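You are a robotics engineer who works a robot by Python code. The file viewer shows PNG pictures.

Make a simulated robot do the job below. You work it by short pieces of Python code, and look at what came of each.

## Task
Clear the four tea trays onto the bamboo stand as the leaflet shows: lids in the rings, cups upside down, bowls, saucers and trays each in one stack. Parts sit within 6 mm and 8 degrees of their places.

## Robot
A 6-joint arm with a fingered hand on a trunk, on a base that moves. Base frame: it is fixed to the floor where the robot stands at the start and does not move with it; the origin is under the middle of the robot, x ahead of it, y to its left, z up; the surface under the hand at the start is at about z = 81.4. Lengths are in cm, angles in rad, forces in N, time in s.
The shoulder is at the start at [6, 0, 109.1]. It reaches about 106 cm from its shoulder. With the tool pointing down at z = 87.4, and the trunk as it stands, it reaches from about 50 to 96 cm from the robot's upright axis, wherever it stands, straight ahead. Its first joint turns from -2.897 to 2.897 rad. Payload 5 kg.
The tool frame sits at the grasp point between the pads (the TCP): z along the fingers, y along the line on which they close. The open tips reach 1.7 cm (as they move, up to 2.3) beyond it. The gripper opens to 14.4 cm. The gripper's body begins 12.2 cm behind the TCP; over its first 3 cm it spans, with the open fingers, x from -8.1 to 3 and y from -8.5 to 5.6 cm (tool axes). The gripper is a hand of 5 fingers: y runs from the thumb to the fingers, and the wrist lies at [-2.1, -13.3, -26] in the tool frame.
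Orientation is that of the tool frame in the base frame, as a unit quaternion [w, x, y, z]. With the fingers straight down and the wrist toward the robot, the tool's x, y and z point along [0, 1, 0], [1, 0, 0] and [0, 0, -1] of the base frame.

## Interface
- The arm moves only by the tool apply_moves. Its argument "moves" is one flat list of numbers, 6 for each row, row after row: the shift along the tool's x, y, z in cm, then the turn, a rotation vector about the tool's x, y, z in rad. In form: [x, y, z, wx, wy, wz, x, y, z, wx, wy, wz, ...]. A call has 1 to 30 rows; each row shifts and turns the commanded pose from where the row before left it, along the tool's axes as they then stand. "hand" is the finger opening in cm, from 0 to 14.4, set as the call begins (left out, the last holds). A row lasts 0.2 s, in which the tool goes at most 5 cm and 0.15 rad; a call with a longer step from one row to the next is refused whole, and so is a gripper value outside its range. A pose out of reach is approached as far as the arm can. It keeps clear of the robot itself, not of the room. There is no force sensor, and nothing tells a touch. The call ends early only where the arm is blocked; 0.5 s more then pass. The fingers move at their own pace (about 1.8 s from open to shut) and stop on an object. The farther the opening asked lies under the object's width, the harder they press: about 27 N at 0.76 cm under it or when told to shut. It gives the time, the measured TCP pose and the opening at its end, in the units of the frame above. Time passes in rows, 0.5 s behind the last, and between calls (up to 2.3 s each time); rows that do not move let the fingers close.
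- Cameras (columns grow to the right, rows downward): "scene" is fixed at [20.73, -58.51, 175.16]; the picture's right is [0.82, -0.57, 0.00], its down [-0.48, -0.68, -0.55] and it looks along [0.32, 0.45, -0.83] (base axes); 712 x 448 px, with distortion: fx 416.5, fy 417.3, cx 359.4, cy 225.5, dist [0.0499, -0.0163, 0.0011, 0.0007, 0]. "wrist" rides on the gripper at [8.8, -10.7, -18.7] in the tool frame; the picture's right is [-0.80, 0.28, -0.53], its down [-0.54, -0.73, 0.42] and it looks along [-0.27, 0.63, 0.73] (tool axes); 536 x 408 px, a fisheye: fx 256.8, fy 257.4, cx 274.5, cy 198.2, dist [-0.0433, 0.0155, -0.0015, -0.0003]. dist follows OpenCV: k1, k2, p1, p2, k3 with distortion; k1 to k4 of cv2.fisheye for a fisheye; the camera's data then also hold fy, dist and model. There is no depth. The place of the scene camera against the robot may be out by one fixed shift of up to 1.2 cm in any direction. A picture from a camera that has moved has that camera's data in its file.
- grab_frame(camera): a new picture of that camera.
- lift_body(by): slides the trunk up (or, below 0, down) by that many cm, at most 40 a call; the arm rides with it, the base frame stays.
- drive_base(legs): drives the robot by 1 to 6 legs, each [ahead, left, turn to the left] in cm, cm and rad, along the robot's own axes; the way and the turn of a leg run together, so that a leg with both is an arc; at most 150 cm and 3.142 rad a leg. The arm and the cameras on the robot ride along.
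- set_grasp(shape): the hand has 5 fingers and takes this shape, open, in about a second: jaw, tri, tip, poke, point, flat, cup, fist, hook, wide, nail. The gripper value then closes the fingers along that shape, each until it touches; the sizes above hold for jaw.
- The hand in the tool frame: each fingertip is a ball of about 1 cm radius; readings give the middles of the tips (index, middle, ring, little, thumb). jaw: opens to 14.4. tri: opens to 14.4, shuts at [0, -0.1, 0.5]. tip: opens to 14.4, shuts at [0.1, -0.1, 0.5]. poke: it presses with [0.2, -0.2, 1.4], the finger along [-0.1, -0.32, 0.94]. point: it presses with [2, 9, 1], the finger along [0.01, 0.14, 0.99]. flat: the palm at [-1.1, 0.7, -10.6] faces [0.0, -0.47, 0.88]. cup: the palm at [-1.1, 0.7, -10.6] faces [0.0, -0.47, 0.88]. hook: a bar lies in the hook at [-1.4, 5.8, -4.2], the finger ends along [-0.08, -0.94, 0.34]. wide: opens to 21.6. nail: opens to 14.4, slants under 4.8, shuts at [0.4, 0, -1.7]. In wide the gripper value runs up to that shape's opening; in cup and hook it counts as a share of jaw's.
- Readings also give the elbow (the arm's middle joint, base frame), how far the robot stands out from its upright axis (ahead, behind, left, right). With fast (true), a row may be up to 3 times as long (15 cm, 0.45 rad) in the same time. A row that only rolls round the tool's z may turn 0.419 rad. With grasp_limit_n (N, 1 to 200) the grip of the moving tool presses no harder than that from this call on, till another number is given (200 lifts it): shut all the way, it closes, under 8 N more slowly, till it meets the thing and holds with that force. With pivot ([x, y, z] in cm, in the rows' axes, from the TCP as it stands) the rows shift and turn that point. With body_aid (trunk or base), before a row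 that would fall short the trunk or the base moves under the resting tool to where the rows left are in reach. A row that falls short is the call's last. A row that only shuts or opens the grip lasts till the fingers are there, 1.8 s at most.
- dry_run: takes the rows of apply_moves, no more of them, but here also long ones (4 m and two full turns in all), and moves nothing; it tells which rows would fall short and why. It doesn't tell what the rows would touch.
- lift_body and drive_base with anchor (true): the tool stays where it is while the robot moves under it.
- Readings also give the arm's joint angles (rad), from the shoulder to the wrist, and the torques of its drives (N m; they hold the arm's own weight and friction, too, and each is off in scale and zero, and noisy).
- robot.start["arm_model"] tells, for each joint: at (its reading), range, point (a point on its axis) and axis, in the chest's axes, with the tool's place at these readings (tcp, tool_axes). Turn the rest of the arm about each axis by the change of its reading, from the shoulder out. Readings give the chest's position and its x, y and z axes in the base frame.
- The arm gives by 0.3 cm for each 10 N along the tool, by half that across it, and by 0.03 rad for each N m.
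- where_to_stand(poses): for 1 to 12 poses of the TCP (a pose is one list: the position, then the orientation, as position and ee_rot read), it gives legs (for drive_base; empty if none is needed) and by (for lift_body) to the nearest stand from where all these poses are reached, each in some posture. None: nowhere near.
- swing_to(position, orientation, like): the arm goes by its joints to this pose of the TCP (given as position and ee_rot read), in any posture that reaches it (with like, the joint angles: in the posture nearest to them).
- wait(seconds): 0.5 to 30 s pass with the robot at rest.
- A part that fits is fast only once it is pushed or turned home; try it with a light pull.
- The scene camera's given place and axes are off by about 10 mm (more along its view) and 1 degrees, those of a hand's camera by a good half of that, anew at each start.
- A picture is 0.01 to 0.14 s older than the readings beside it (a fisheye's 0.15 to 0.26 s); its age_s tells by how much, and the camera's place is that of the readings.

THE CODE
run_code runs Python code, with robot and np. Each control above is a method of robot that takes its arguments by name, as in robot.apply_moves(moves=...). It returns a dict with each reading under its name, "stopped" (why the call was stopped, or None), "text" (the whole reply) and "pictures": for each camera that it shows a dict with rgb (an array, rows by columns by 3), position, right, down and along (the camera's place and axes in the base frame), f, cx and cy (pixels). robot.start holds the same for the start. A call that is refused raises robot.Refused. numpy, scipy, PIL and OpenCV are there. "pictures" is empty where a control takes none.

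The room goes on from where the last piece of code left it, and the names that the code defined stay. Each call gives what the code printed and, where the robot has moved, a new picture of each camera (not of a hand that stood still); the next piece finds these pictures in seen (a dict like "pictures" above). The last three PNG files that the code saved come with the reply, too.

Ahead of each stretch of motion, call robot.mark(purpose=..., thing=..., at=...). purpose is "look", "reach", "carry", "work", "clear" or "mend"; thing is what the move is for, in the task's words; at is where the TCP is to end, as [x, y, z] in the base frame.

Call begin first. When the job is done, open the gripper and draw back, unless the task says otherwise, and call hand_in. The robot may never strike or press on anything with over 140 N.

Request:
begin()

```text
The code runs in /workdir/runs/start0.
time: 0.0
position: [53.85, 3.0, 112.58]
ee_rot: [-0.001, 0.707, 0.707, 0.0]
opening: 14.35
shape: jaw
fingertips: [[0.89, 8.03, 0.51], [-1.58, 8.22, 0.61], [-3.89, 8.26, 0.0], [-6.1, 7.97, -2.6], [-0.03, -8.33, 0.25]]
joint angles: [-0.024, -0.293, 0.0, 2.089, -0.234, 0.812, -0.176]
joint torques: [1.12, -9.26, -1.03, -12.97, 0.07, -2.85, 0.02]
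elbow: [-0.46, 0.02, 144.04]
trunk travel left (down, up): [-50.0, 9.0]
robot x, y, heading: [0.22, -0.12, -0.003]
stands out: [64.6, 31.9, 31.9, 31.9]
chest position: [0.15, 0.03, 109.06]
chest axes: [[1.0, 0.0, -0.0004], [0.0, 1.0, -0.0004], [0.0004, 0.0004, 1.0]]
at 0 s; pictures: scene, wrist
```

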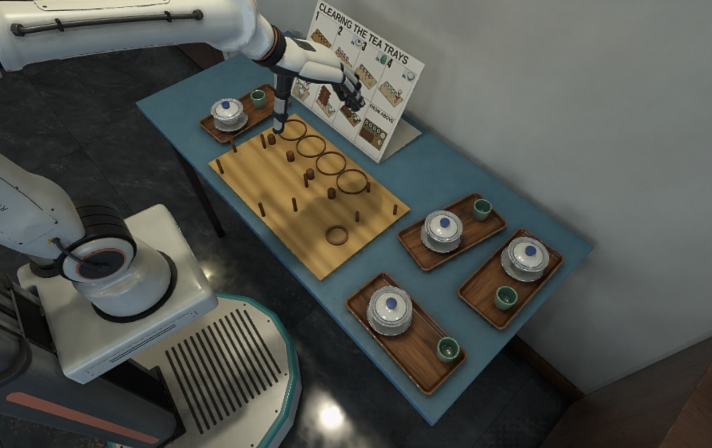

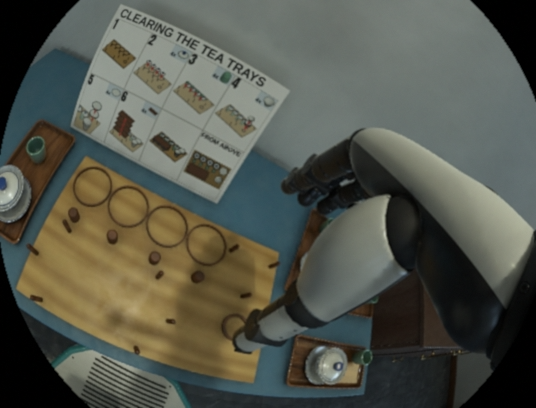

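```python
import cv2, json
from PIL import Image
print(robot.start.keys())
for k,v in robot.start.items():
    if k not in ('pictures',): print(k, ':', v)
P=robot.start['pictures']
for c in P:
    print(c, {k:v for k,v in P[c].items() if k!='rgb'})
def up(img,box,s,name):
    x0,y0,x1,y1=box
    im=cv2.resize(img[y0:y1,x0:x1],None,fx=s,fy=s,interpolation=cv2.INTER_CUBIC)
    Image.fromarray(im).save(name)
up(P['wrist']['rgb'],(60,0,300,210),5,'a.png')
up(P['scene']['rgb'],(280,0,440,170),6,'b.png')
up(P['scene']['rgb'],(180,60,620,440),3,'c.png')
```

```text
dict_keys(['stopped', 'text', 'time', 'position', 'ee_rot', 'opening', 'shape', 'fingertips', 'joint angles', 'joint torques', 'elbow', 'trunk travel left (down, up)', 'robot x, y, heading', 'stands out', 'chest position', 'chest axes', 'pictures', 'arm_model'])
stopped : None
text : time: 0.0
position: [53.85, 3.0, 112.58]
ee_rot: [-0.001, 0.707, 0.707, 0.0]
opening: 14.35
shape: jaw
fingertips: [[0.89, 8.03, 0.51], [-1.58, 8.22, 0.61], [-3.89, 8.26, 0.0], [-6.1, 7.97, -2.6], [-0.03, -8.33, 0.25]]
joint angles: [-0.024, -0.293, 0.0, 2.089, -0.234, 0.812, -0.176]
joint torques: [1.12, -9.26, -1.03, -12.97, 0.07, -2.85, 0.02]
elbow: [-0.46, 0.02, 144.04]
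trunk travel left (down, up): [-50.0, 9.0]
robot x, y, heading: [0.22, -0.12, -0.003]
stands out: [64.6, 31.9, 31.9, 31.9]
chest position: [0.15, 0.03, 109.06]
chest axes: [[1.0, 0.0, -0.0004], [0.0, 1.0, -0.0004], [0.0004, 0.0004, 1.0]]
time : 0.0
position : [53.85, 3.0, 112.58]
ee_rot : [-0.001, 0.707, 0.707, 0.0]
opening : 14.35
shape : jaw
fingertips : [[0.89, 8.03, 0.51], [-1.58, 8.22, 0.61], [-3.89, 8.26, 0.0], [-6.1, 7.97, -2.6], [-0.03, -8.33, 0.25]]
joint angles : [-0.024, -0.293, 0.0, 2.089, -0.234, 0.812, -0.176]
joint torques : [1.12, -9.26, -1.03, -12.97, 0.07, -2.85, 0.02]
elbow : [-0.46, 0.02, 144.04]
trunk travel left (down, up) : [-50.0, 9.0]
robot x, y, heading : [0.22, -0.12, -0.003]
stands out : [64.6, 31.9, 31.9, 31.9]
chest position : [0.15, 0.03, 109.06]
chest axes : [[1.0, 0.0, -0.0004], [0.0, 1.0, -0.0004], [0.0004, 0.0004, 1.0]]
arm_model : {'at': [-0.02409, -0.29234, 0.0, 2.09003, -0.23422, 0.81245, -0.17541], 'range': [[-2.86234, 2.86234], [-1.46608, 2.05949], [0.0, 0.0], [0.03491, 2.56563], [-2.86234, 2.86234], [-2.86234, 2.86234], [-3.00197, 3.00197]], 'point': [[5.96, -0.04, -17.14], [5.96, -0.05, 0.03], [2.89, -0.13, 10.19], [-0.5, -0.22, 35.02], [13.17, 0.11, 35.89], [40.34, 0.77, 29.63], [44.56, 0.77, 24.04]], 'axis': [[0.0004, 0.0004, -1.0], [-0.0241, 0.9997, 0.0004], [0.0, 0.0, 0.0], [-0.0241, 0.9997, 0.0004], [0.9742, 0.0235, -0.2244], [0.4219, 0.8528, -0.3078], [0.6022, 0.0004, -0.7983]], 'slides': [False, False, False, False, False, False, False], 'tcp': [53.69, 2.91, 3.62], 'tool_axes': [[0.0, 1.0, 0.0006], [1.0, 0.0, 0.0005], [0.0005, 0.0006, -1.0]]}
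scene {'position': array([ 20.73, -58.51, 175.16]), 'right': array([ 0.8191, -0.5737,  0.    ]), 'down': array([-0.4775, -0.6817, -0.5543]), 'along': array([ 0.318 ,  0.454 , -0.8323]), 'f': 416.5, 'cx': 359.4, 'cy': 225.5, 'fy': 417.3, 'dist': array([ 0.0499, -0.0163,  0.0011,  0.0007,  0.    ]), 'model': 'radial', 'age_s': 0.087}
wrist {'position': array([ 43.06,  11.69, 131.37]), 'right': array([ 0.2836, -0.7961,  0.5346]), 'down': array([-0.7267, -0.5422, -0.4219]), 'along': array([ 0.6257, -0.2688, -0.7323]), 'f': 256.8, 'cx': 274.5, 'cy': 198.2, 'fy': 257.4, 'dist': array([-0.0433,  0.0155, -0.0015, -0.0003]), 'model': 'fisheye', 'age_s': 0.219}
at 0 s; pictures: a.png, b.png, c.png
```

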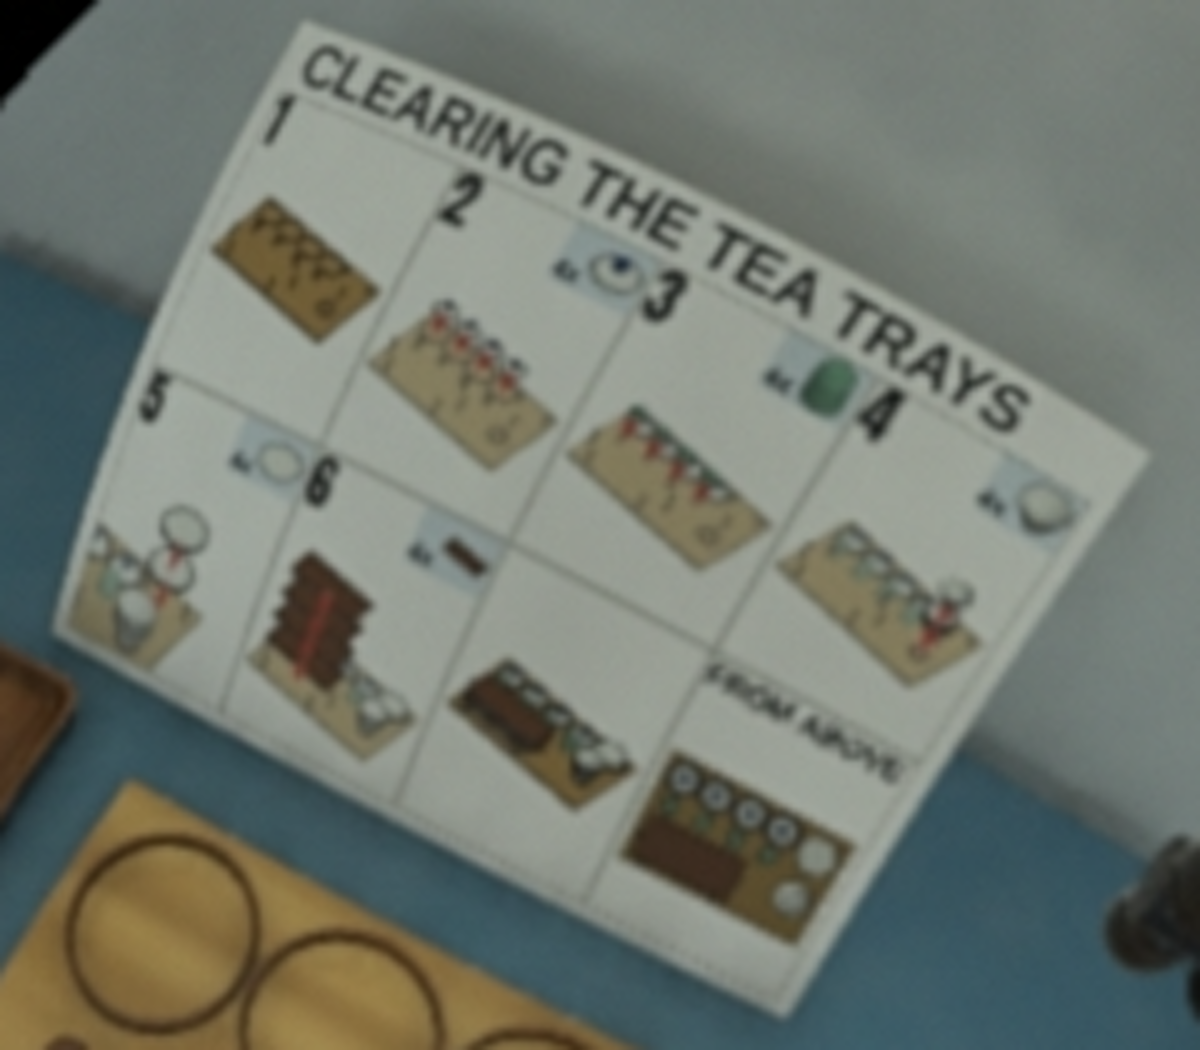

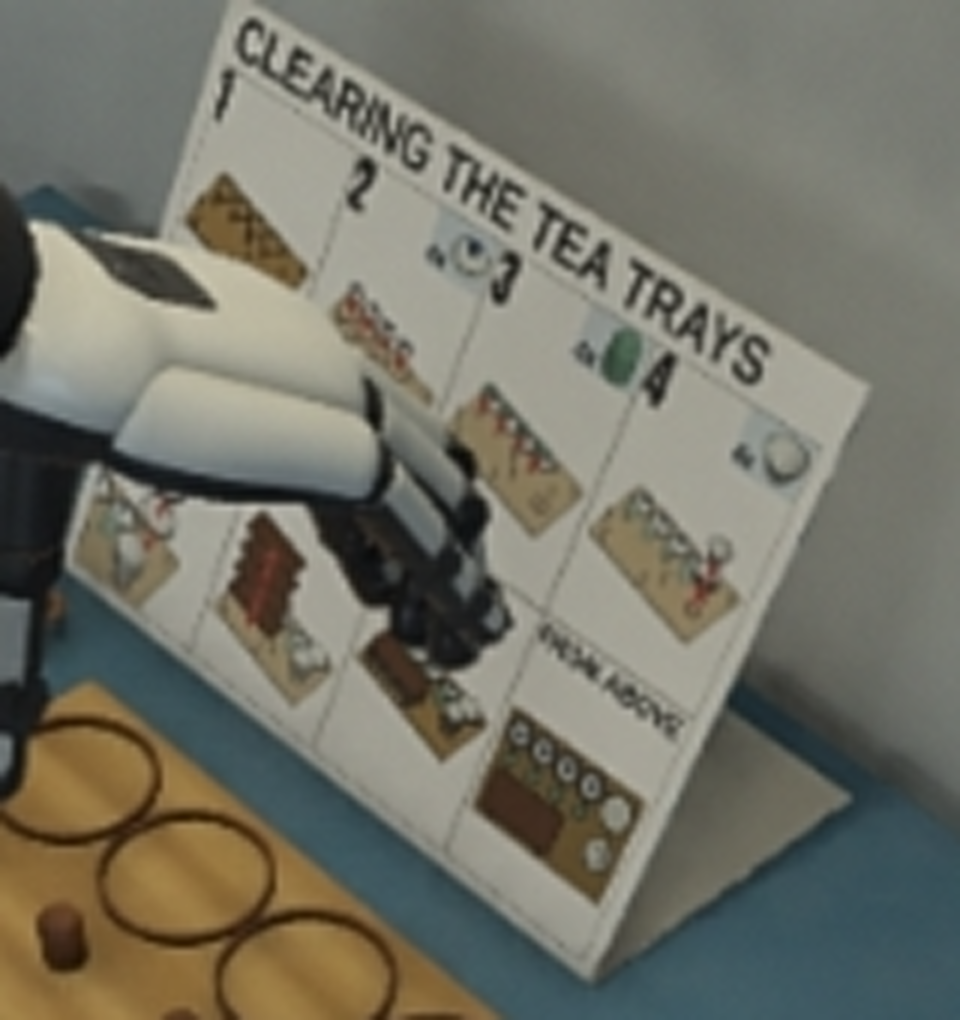

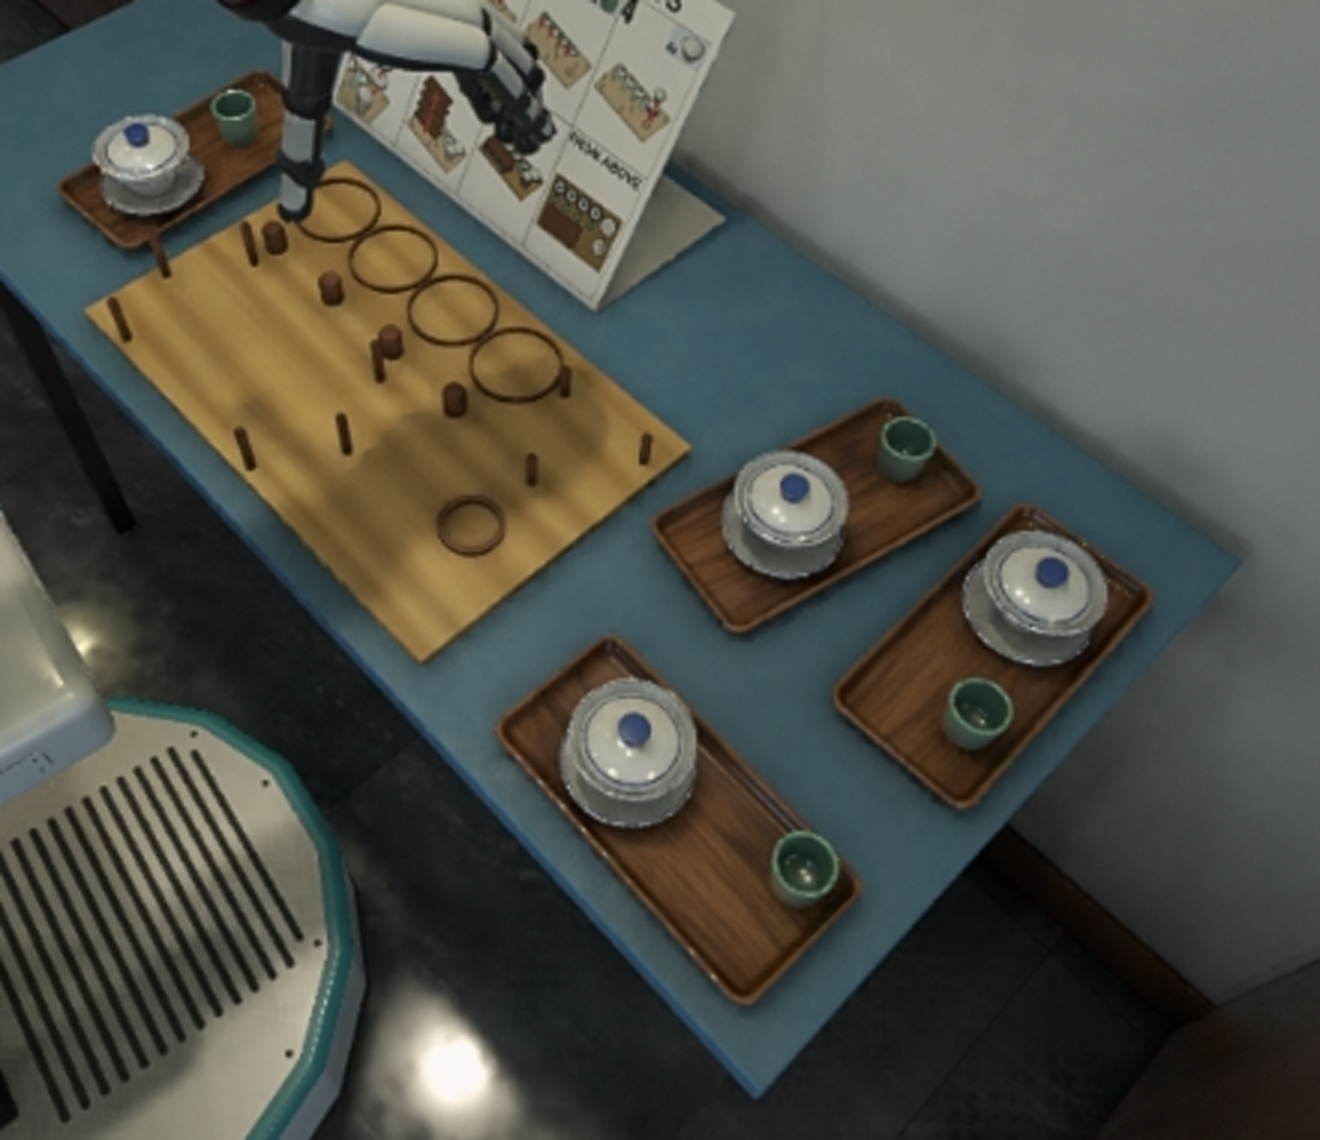

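```python
import time
from scipy.spatial.transform import Rotation as Rot
from scipy.optimize import least_squares
def grab(cam,n=4):
    ims=[]
    for i in range(n):
        r=robot.grab_frame(camera=cam)
        p=r['pictures'][cam]
        ims.append(p['rgb'].astype(np.float32))
    p=dict(p); p['rgb']=np.clip(np.mean(ims,0)+.5,0,255).astype(np.uint8); p['f32']=np.mean(ims,0)
    p['r']={k:v for k,v in r.items() if k!='pictures'}
    return p
t=time.time()
S0=grab('scene',6); W0=grab('wrist',6)
print(time.time()-t, S0['r'])
print({k:v for k,v in W0.items() if k not in('rgb','f32','r')})
def Rcam(p): 
    R=np.array([p['right'],p['down'],p['along']])
    u,s,vt=np.linalg.svd(R); return u@vt
def proj(p,X):
    X=np.atleast_2d(np.array(X,float)); Xc=(X-p['position'])@Rcam(p).T
    d=p['dist']
    if p['model']=='fisheye':
        r=np.hypot(Xc[:,0],Xc[:,1]); th=np.arctan2(r,Xc[:,2])
        td=th*(1+d[0]*th**2+d[1]*th**4+d[2]*th**6+d[3]*th**8)
        x=td*Xc[:,0]/np.maximum(r,1e-9); y=td*Xc[:,1]/np.maximum(r,1e-9)
    else:
        a=Xc[:,0]/Xc[:,2]; b=Xc[:,1]/Xc[:,2]; r2=a*a+b*b
        k=1+d[0]*r2+d[1]*r2**2+d[4]*r2**3
        x=a*k+2*d[2]*a*b+d[3]*(r2+2*a*a); y=b*k+d[2]*(r2+2*b*b)+2*d[3]*a*b
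    return np.c_[p['f']*x+p['cx'],p['fy']*y+p['cy']]
def ray(p,uv):
    uv=np.atleast_2d(np.array(uv,float)); d=p['dist']
    x=(uv[:,0]-p['cx'])/p['f']; y=(uv[:,1]-p['cy'])/p['fy']
    if p['model']=='fisheye':
        td=np.hypot(x,y); th=td.copy()
        for i in range(20): th=td/(1+d[0]*th**2+d[1]*th**4+d[2]*th**6+d[3]*th**8)
        v=np.c_[np.sin(th)*x/np.maximum(td,1e-9),np.sin(th)*y/np.maximum(td,1e-9),np.cos(th)]
    else:
        a=x.copy();b=y.copy()
        for i in range(20):
            r2=a*a+b*b;k=1+d[0]*r2+d[1]*r2**2+d[4]*r2**3
            a,b=(x-2*d[2]*a*b-d[3]*(r2+2*a*a))/k,(y-d[2]*(r2+2*b*b)-2*d[3]*a*b)/k
        v=np.c_[a,b,np.ones_like(a)]; v/=np.linalg.norm(v,axis=1)[:,None]
    return v@Rcam(p)
def onz(p,uv,z):
    v=ray(p,uv); t=(z-p['position'][2])/v[:,2]
    return p['position']+v*t[:,None]
def ortho(p,z,x0,x1,y0,y1,s=10):
    xs=np.arange(x1,x0,-1/s); ys=np.arange(y1,y0,-1/s)
    Y,X=np.meshgrid(ys,xs)
    uv=proj(p,np.c_[X.ravel(),Y.ravel(),np.full(X.size,z)]).astype(np.float32)
    im=cv2.remap(p['rgb'],uv[:,0].reshape(X.shape),uv[:,1].reshape(X.shape),cv2.INTER_CUBIC)
    return im
def gridded(im,x0,x1,y0,y1,s,step=5):
    im=im.copy()
    for x in np.arange(np.ceil(x0/step)*step,x1,step):
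        r=int(round((x1-x)*s)); cv2.line(im,(0,r),(12,r),(255,255,0),1); cv2.putText(im,'%g'%x,(14,r+4),0,.4,(255,255,0),1)
        for y in np.arange(np.ceil(y0/step)*step,y1,step):
            cv2.circle(im,(int(round((y1-y)*s)),r),1,(255,0,255),-1)
    for y in np.arange(np.ceil(y0/step)*step,y1,step):
        c=int(round((y1-y)*s)); cv2.line(im,(c,0),(c,12),(255,255,0),1); cv2.putText(im,'%g'%y,(c-10,24),0,.4,(255,255,0),1)
    return im
b=(25,105,-80,60)
Image.fromarray(gridded(ortho(S0,81.4,*b,10),*b,10)).save('a.png')
Image.fromarray(gridded(ortho(W0,81.4,*b,10),*b,10)).save('b.png')
```

```text
5.839938163757324 {'stopped': None, 'text': 'taken', 'taken': ''}
{'position': array([ 43.06,  11.69, 131.37]), 'right': array([ 0.2836, -0.7961,  0.5346]), 'down': array([-0.7267, -0.5422, -0.4219]), 'along': array([ 0.6257, -0.2688, -0.7323]), 'f': 256.8, 'cx': 274.5, 'cy': 198.2, 'fy': 257.4, 'dist': array([-0.0433,  0.0155, -0.0015, -0.0003]), 'model': 'fisheye', 'age_s': 0.219}
at 0 s; pictures: a.png, b.png
```

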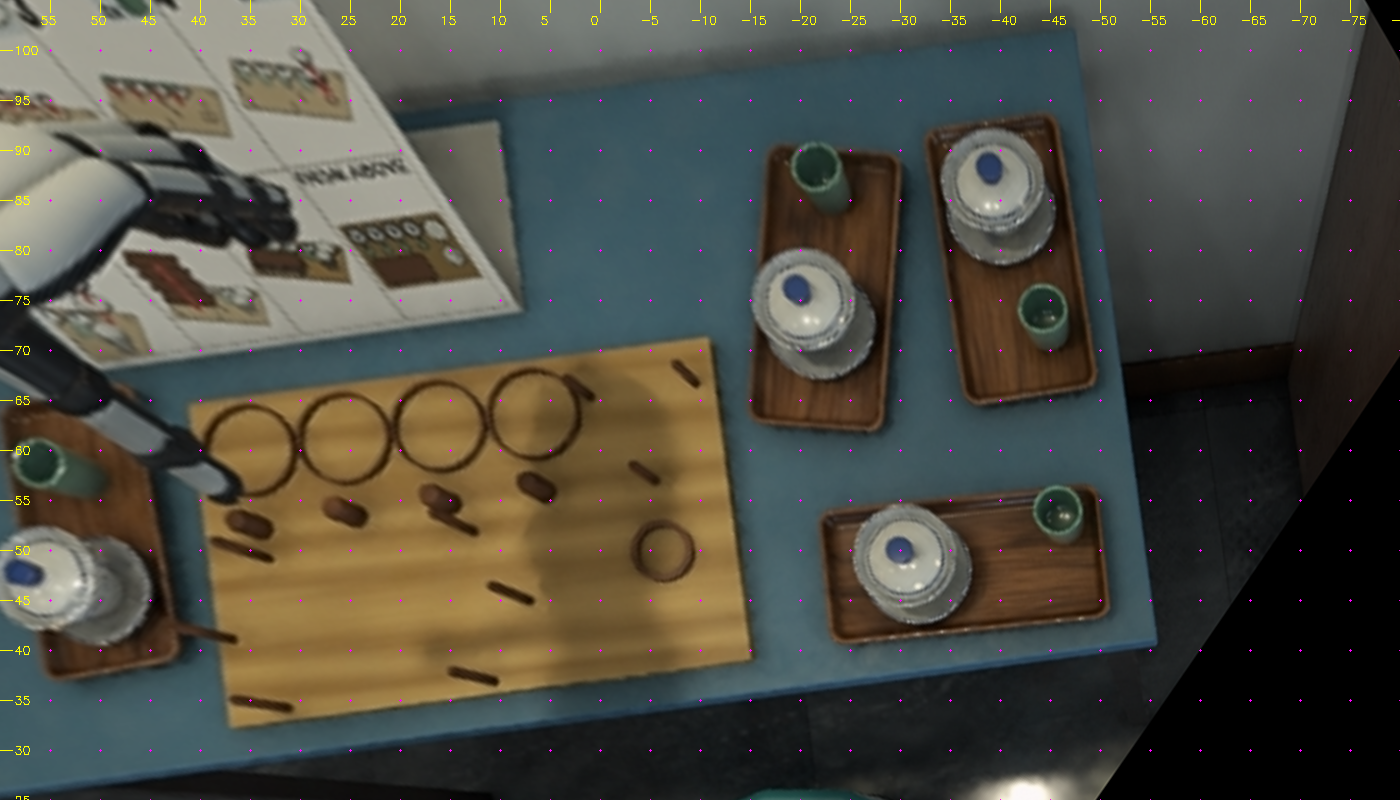

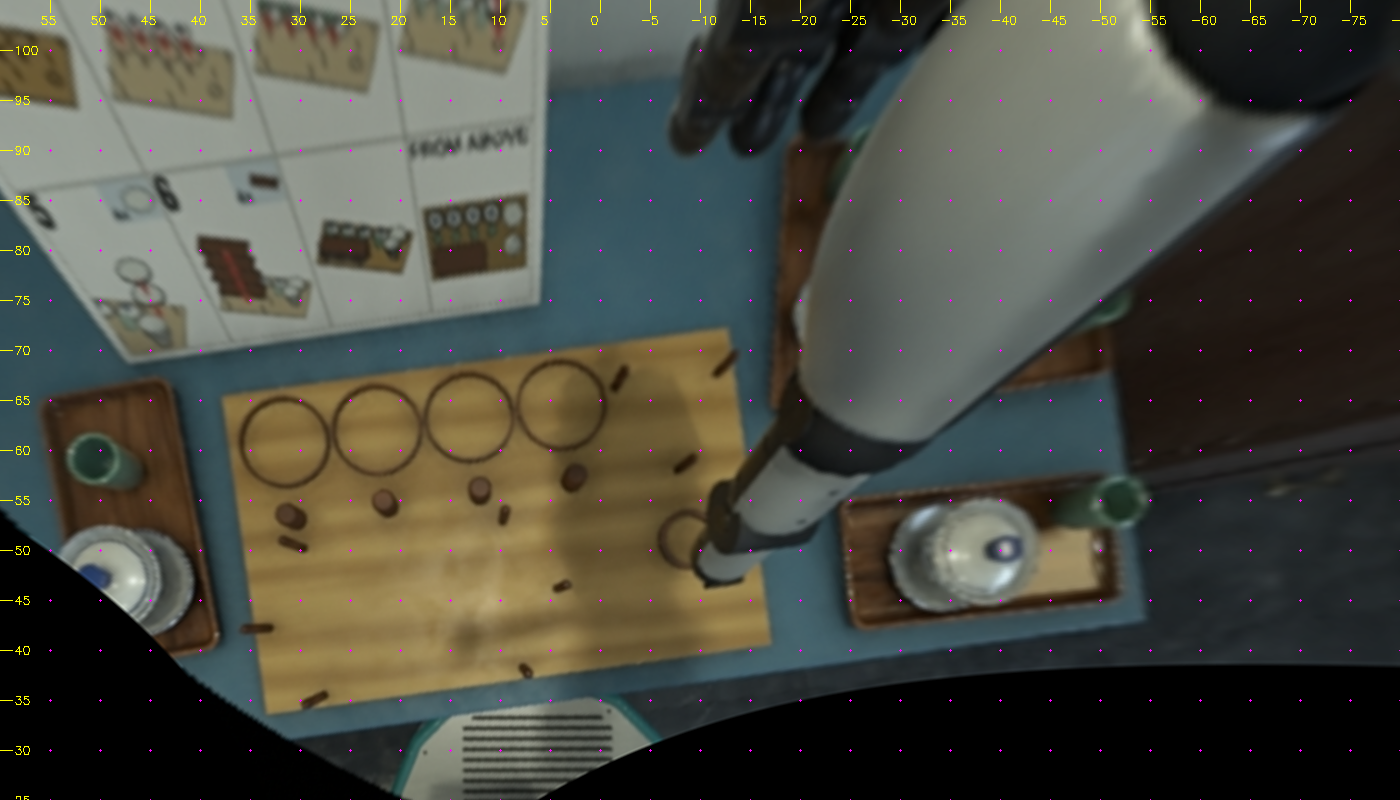

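```python
def view(p,target,fov_deg,size=(1000,800),upv=(0,0,1)):
    # virtual pinhole view toward a target
    a=np.array(target,float)-p['position']; a/=np.linalg.norm(a)
    r=np.cross(a,np.array(upv,float)); r/=np.linalg.norm(r); d=np.cross(a,r)
    f=size[0]/2/np.tan(np.radians(fov_deg)/2)
    U,V=np.meshgrid(np.arange(size[0])-size[0]/2,np.arange(size[1])-size[1]/2)
    D=a+U[...,None]*r/f+V[...,None]*d/f
    uv=proj(p,p['position']+D.reshape(-1,3)).astype(np.float32)
    return cv2.remap(p['rgb'],uv[:,0].reshape(U.shape),uv[:,1].reshape(U.shape),cv2.INTER_LANCZOS4)
def sharp(im,s=6,a=1.2):
    im=im.astype(np.float32); return np.clip(im+a*(im-cv2.GaussianBlur(im,(0,0),s)),0,255).astype(np.uint8)
def save(im,n): Image.fromarray(im).save(n)
save(sharp(view(W0,[76,25,95],52,(1500,1100))),'a.png')
up(S0['rgb'],(350,180,570,400),6,'b.png')
up(S0['rgb'],(190,70,420,290),6,'c.png')
```

```text
at 0 s; pictures: a.png, b.png, c.png
```

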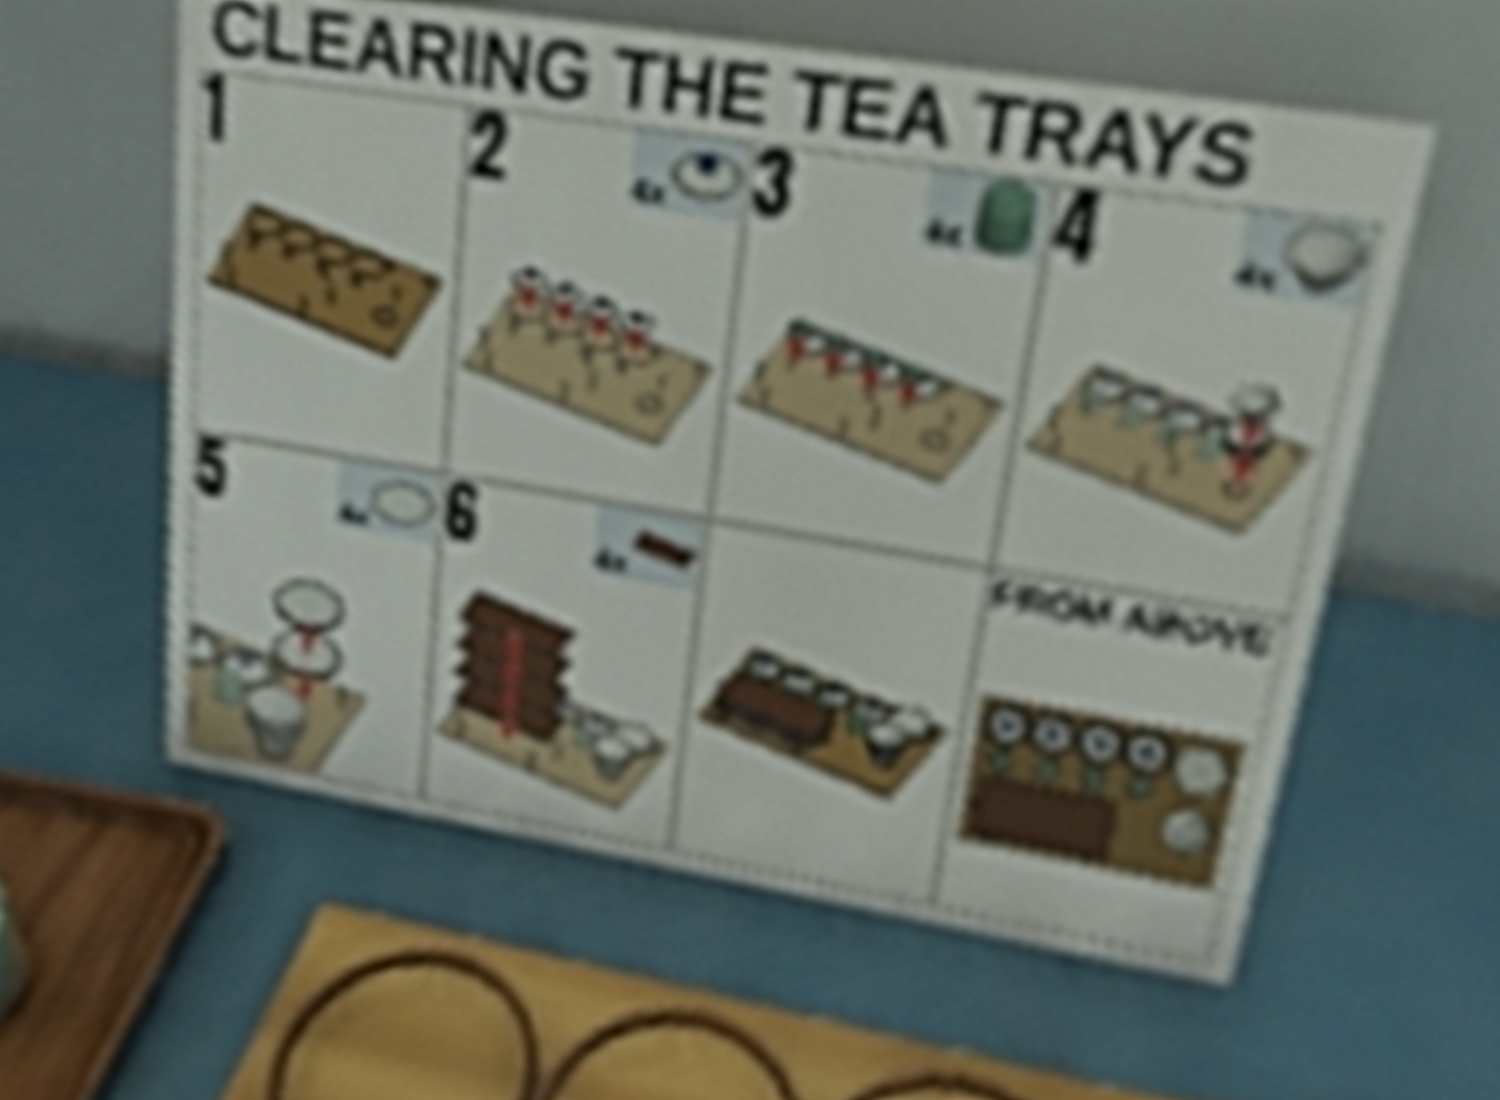

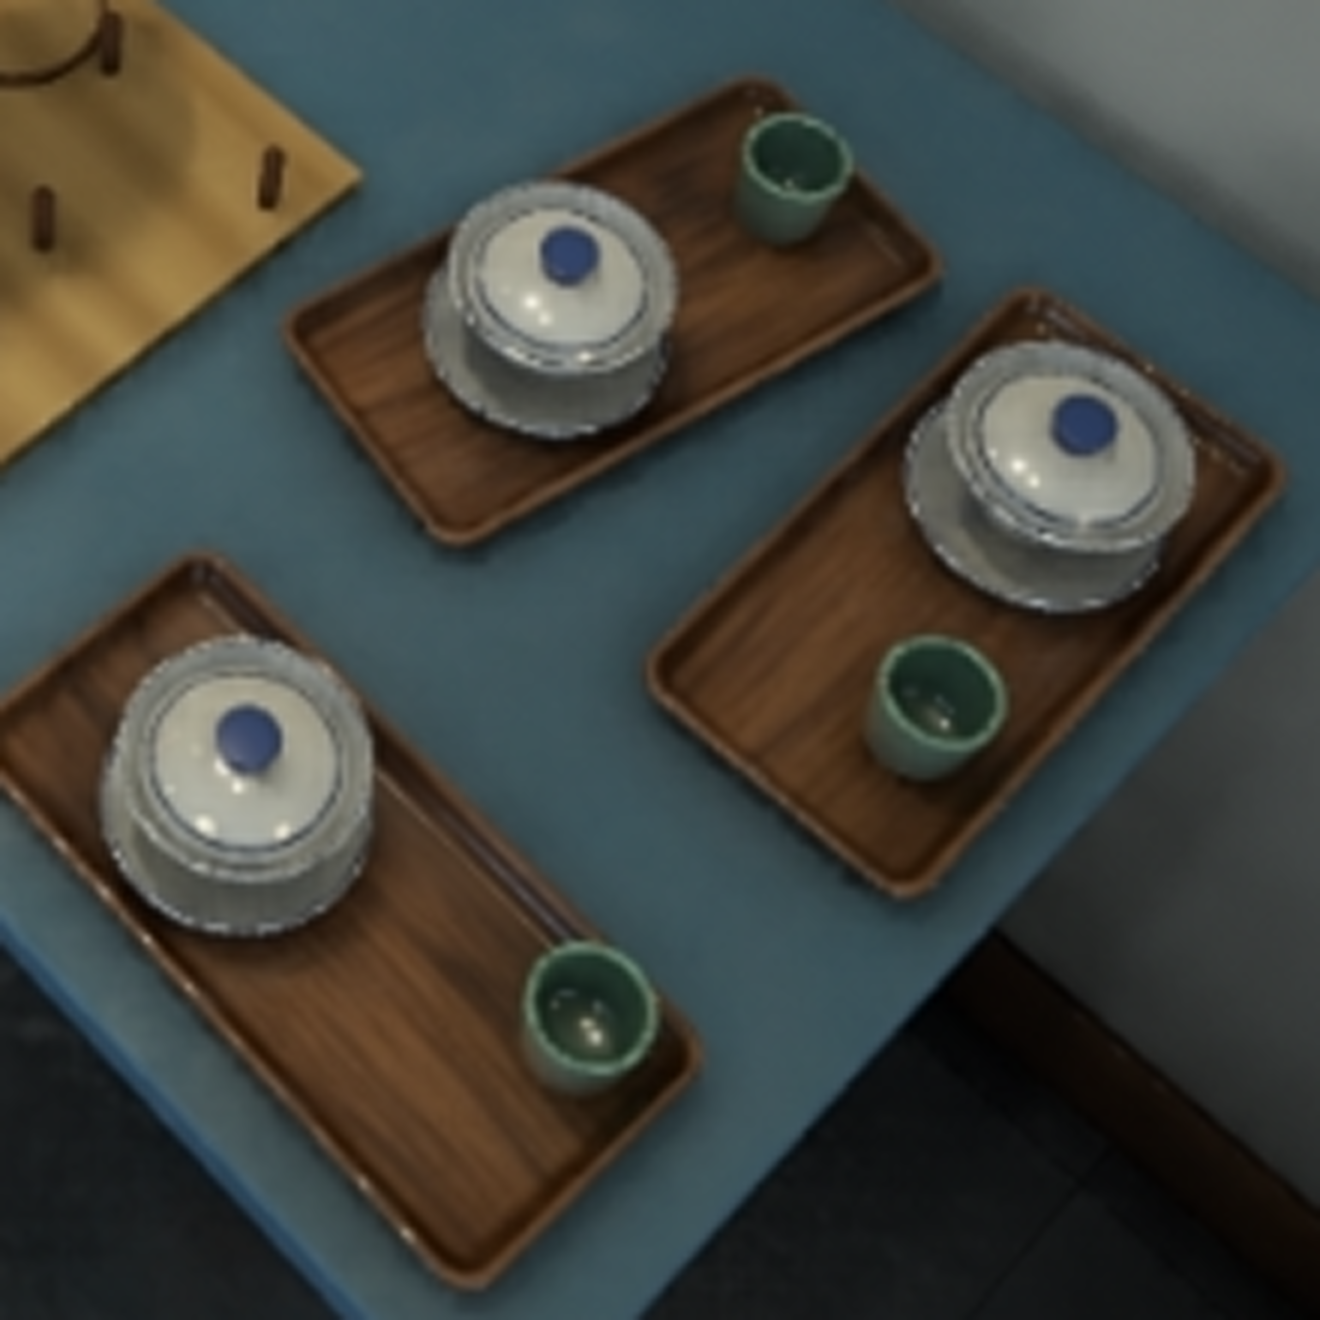

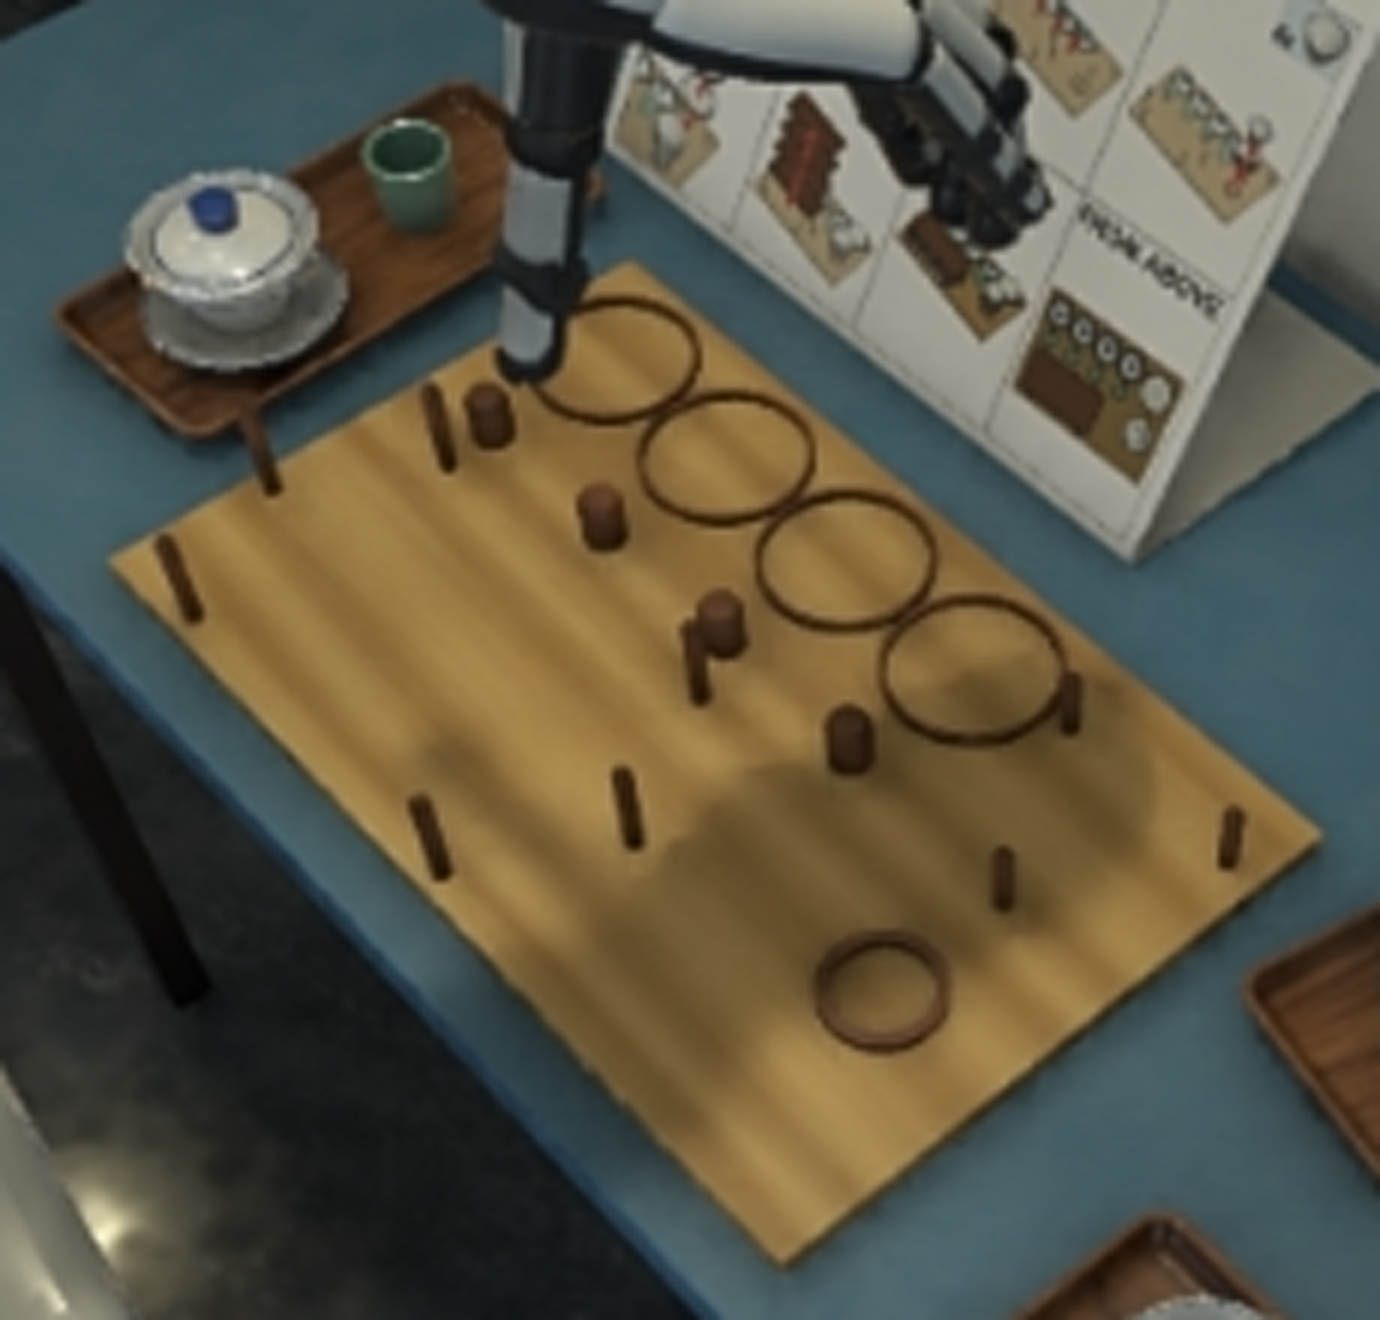

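```python
AM=robot.start['arm_model']
JI=[0,1,3,4,5,6]
q_ref=np.array(AM['at'])[JI]; JP=np.array(AM['point'])[JI]; JA=np.array(AM['axis'])[JI]; JA/=np.linalg.norm(JA,axis=1)[:,None]
JR=np.array(AM['range'])[JI]
def orth(R):
    u,s,vt=np.linalg.svd(R); return u@vt
T_ref=np.eye(4); T_ref[:3,:3]=orth(np.array(AM['tool_axes']).T); T_ref[:3,3]=AM['tcp']
def rv2R(v):
    return cv2.Rodrigues(np.array(v,float))[0]
def R2rv(R): return Rot.from_matrix(R).as_rotvec()
def q2R(q): return Rot.from_quat([q[1],q[2],q[3],q[0]]).as_matrix()
def R2q(R):
    q=Rot.from_matrix(R).as_quat(); return [float(q[3]),float(q[0]),float(q[1]),float(q[2])]
CH=np.array(robot.start['chest position'])
def fk(q,ch=None,full=False):
    ch=CH if ch is None else ch
    R=np.eye(3); t=np.zeros(3); pts=[]; axs=[]
    for i in range(6):
        pts.append(R@JP[i]+t+ch); axs.append(R@JA[i])
        Ri=rv2R(JA[i]*(q[i]-q_ref[i])); ti=JP[i]-Ri@JP[i]
        t=R@ti+t; R=R@Ri
    p=R@T_ref[:3,3]+t+ch; Rt=R@T_ref[:3,:3]
    if full: return p,Rt,np.array(pts),np.array(axs)
    return p,Rt
def ik(p,R,q0,ch=None,it=60):
    q=np.array(q0,float)
    for k in range(it):
        pp,RR,pts,axs=fk(q,ch,True)
        e=np.r_[(p-pp)/30,R2rv(R@RR.T)]
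        if np.linalg.norm(e)<1e-5: break
        J=np.r_[np.cross(axs,pp-pts).T/30,axs.T]
        dq=J.T@np.linalg.solve(J@J.T+1e-4*np.eye(6),e)
        m=np.abs(dq).max()
        if m>.3: dq*=.3/m
        q=np.clip(q+dq,JR[:,0],JR[:,1])
    return q,np.linalg.norm(e),np.linalg.svd(J)[1][-1] if k>0 else 1
R0=np.array([[0,1,0],[1,0,0],[0,0,-1.]])
def Rz(a): return rv2R([0,0,np.radians(a)])
def Ry(a): return rv2R([0,np.radians(a),0])
def Rx(a): return rv2R([np.radians(a),0,0])
def ori(yaw=0,tilt=0,pitch=0):
    # yaw about base z, tilt about tool y, pitch about tool x
    return Rz(yaw)@R0@Ry(tilt)@Rx(pitch)
np.set_printoptions(precision=2,suppress=True,linewidth=170)
def ikpath(p,R,q0=None,ch=None,n=10):
    q=q_ref.copy() if q0 is None else np.array(q0); p0,Ra=fk(q,ch); rv=R2rv(R@Ra.T)
    for s in np.linspace(0,1,n+1)[1:]:
        q,e,sv=ik(p0+(np.array(p)-p0)*s,rv2R(rv*s)@Ra,q,ch)
    return q,e,sv
for name,p in dict(gL=(47,46,89),gA=(48,-33,89),gB=(72,-23,89),gC=(84,-41,89),cB=(86,-24,85),cC=(72,-46,85),cA=(53,-47,85),ring1=(61,32,85),ring4=(64,4,85),tray=(44,18,84),trayL=(53,46,82),bowl=(51,-8,90),sau=(64,-7,84)).items():
    az=np.degrees(np.arctan2(p[1],p[0]-6))
    for yaw in (az-45,az,az+45,az+90,az-90):
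        q,e,sv=ikpath(p,ori(yaw))
        print(name,round(yaw),q,round(e,3),round(sv,3))
```

```text
gL 3 [-1.    0.43  1.88 -1.14  0.75  1.47] 0.0 0.268
gL 48 [-0.8   0.36  1.98  0.12  0.18 -0.24] 0.0 0.075
gL 93 [-0.64  0.51  1.75  0.68  0.81 -1.85] 0.0 0.293
gL 138 [-0.64  0.77  1.32  0.22  1.52 -2.49] 0.0 0.316
gL -42 [-1.06  0.66  1.51 -1.09  1.46  1.69] 0.0 0.329
gA -83 [ 0.48  0.24  2.15 -1.22  0.71  1.62] 0.0 0.257
gA -38 [ 0.72  0.18  2.25  0.38  0.1  -0.47] 0.0 0.037
gA 7 [ 0.9   0.33  2.03  0.78  0.77 -1.99] 0.0 0.285
gA 52 [ 0.9   0.56  1.67  0.28  1.4  -2.56] 0.0 0.38
gA -128 [ 0.41  0.46  1.82 -1.08  1.36  1.83] 0.0 0.379
gB -64 [ 0.2   0.62  1.57 -1.04  0.82  1.29] 0.0 0.279
gB -19 [ 0.37  0.55  1.69  0.01  0.3  -0.19] 0.0 0.131
gB 26 [ 0.51  0.71  1.42  0.55  0.9  -1.71] 0.0 0.292
gB 71 [ 0.52  1.06  0.81  0.1   1.74 -2.43] 0.0 0.193
gB -109 [ 0.14  0.89  1.1  -1.13  1.61  1.5 ] 0.0 0.248
gC -73 [ 0.38  1.31  0.33 -0.9   1.31  0.67] 0.04 0.062
gC -28 [ 0.51  1.14  0.65 -0.19  0.82 -0.26] 0.0 0.149
gC 17 [ 0.62  1.23  0.5   0.24  1.19 -1.43] 0.12 0.001
gC 62 [ 0.63  1.33  0.33  0.06  1.85 -2.26] 0.457 0.062
gC -118 [ 0.33  1.42  0.16 -1.18  1.98  1.12] 0.36 0.078
cB -62 [ 0.18  1.09  0.84 -0.93  1.03  0.96] 0.0 0.195
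cB -17 [ 0.32  0.98  1.05 -0.1   0.54 -0.2 ] 0.0 0.243
cB 28 [ 0.44  1.31  0.43  0.24  1.24 -1.48] 0.0 0.079
cB 73 [ 0.45  1.53  0.03 -0.02  1.99 -2.3 ] 0.308 0.045
cB -107 [ 0.13  1.34  0.38 -1.15  1.84  1.24] 0.19 0.042
cC -80 [ 0.5   0.97  1.06 -0.96  0.94  1.07] 0.0 0.237
cC -35 [ 0.64  0.88  1.23 -0.06  0.45 -0.19] 0.0 0.202
cC 10 [ 0.76  1.11  0.81  0.37  1.07 -1.55] 0.0 0.192
cC 55 [ 0.77  1.37  0.33  0.05  1.86 -2.33] 0.218 0.062
cC -125 [ 0.44  1.37  0.33 -1.21  1.89  1.2 ] 0.093 0.056
cA -90 [ 0.64  0.6   1.72 -1.15  0.73  1.48] 0.0 0.255
cA -45 [ 0.83  0.54  1.82  0.14  0.16 -0.25] 0.0 0.068
cA 0 [ 0.97  0.68  1.58  0.68  0.8  -1.83] 0.0 0.278
cA 45 [ 0.98  0.97  1.07  0.2   1.56 -2.47] 0.0 0.26
cA -135 [ 0.58  0.84  1.3  -1.1   1.47  1.66] 0.0 0.291
ring1 -15 [-0.68  0.54  1.82 -1.19  0.71  1.55] 0.0 0.25
ring1 30 [-0.49  0.48  1.93  0.23  0.11 -0.32] 0.0 0.047
ring1 75 [-0.33  0.62  1.69  0.74  0.78 -1.89] 0.0 0.274
ring1 120 [-0.33  0.88  1.23  0.23  1.5  -2.49] 0.0 0.296
ring1 -60 [-0.74  0.77  1.43 -1.09  1.42  1.72] 0.0 0.316
ring4 -41 [-0.24  0.43  2.01 -1.27  0.68  1.69] 0.0 0.24
ring4 4 [-0.02  0.36  2.11  0.85  0.04 -0.91] 0.0 0.016
ring4 49 [ 0.15  0.5   1.89  0.83  0.74 -2.01] 0.0 0.266
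ring4 94 [ 0.15  0.73  1.49  0.29  1.4  -2.54] 0.0 0.347
ring4 -86 [-0.3   0.64  1.66 -1.08  1.34  1.83] 0.0 0.353
tray -20 [-0.69  0.13  2.5  -1.49  0.65  2.05] 0.0 0.221
tray 25 [-0.37  0.05  2.57  2.81  0.18 -2.96] 0.074 0.065
tray 70 [-0.13  0.2   2.39  1.06  0.7  -2.36] 0.0 0.25
tray 115 [-0.15  0.41  2.07  0.41  1.2  -2.71] 0.0 0.425
tray -65 [-0.77  0.33  2.2  -1.07  1.17  2.11] 0.0 0.406
trayL -1 [-0.92  0.64  1.74 -1.21  0.69  1.59] 0.0 0.24
trayL 44 [-0.74  0.58  1.85  0.32  0.08 -0.39] 0.0 0.034
trayL 89 [-0.59  0.72  1.61  0.76  0.76 -1.9 ] 0.0 0.263
trayL 134 [-0.58  0.99  1.11  0.23  1.5  -2.48] 0.0 0.27
trayL -46 [-0.98  0.87  1.33 -1.09  1.41  1.72] 0.0 0.298
bowl -55 [-0.05  0.05  2.37 -1.25  0.73  1.68] 0.0 0.261
bowl -10 [ 0.24 -0.04  2.47  0.52  0.09 -0.61] 0.0 0.031
bowl 35 [ 0.46  0.13  2.27  0.82  0.78 -2.07] 0.0 0.289
bowl 80 [ 0.45  0.37  1.93  0.31  1.35 -2.62] 0.0 0.421
bowl -100 [-0.12  0.28  2.07 -1.06  1.32  1.91] 0.0 0.413
sau -52 [-0.05  0.45  2.   -1.29  0.67  1.72] 0.0 0.235
sau -7 [ 0.17  0.39  2.1   1.39  0.03 -1.45] 0.0 0.011
sau 38 [ 0.33  0.52  1.88  0.85  0.73 -2.03] 0.0 0.261
sau 83 [ 0.34  0.76  1.48  0.3   1.39 -2.54] 0.0 0.344
sau -97 [-0.11  0.66  1.65 -1.08  1.32  1.84] 0.0 0.351
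at 0 s; pictures: none, as the robot has not moved
```

```python
robot.mark(purpose='reach',thing='lid',at=[47,46,91])
r=robot.set_grasp(shape='tri')
print(r['text'])
```

```text
time: 0.9
position: [53.88, 3.0, 112.61]
ee_rot: [0.0, 0.707, 0.707, -0.001]
opening: 14.24
shape: tri
fingertips: [[1.23, 8.05, 0.45], [-1.23, 8.19, 0.55], [-3.58, -0.97, -7.58], [-5.16, -1.31, -7.86], [-0.03, -8.33, 0.25]]
joint angles: [-0.026, -0.291, 0.0, 2.089, -0.237, 0.813, -0.173]
joint torques: [1.22, -9.39, -0.69, -12.46, 0.14, -2.83, -0.05]
elbow: [-0.46, 0.02, 144.04]
trunk travel left (down, up): [-50.0, 9.0]
robot x, y, heading: [0.22, -0.12, -0.003]
stands out: [64.6, 31.9, 31.9, 31.9]
chest position: [0.15, 0.03, 109.06]
chest axes: [[1.0, 0.0, -0.0004], [0.0, 1.0, -0.0004], [0.0004, 0.0004, 1.0]]
at 1 s; pictures: scene, wrist
```

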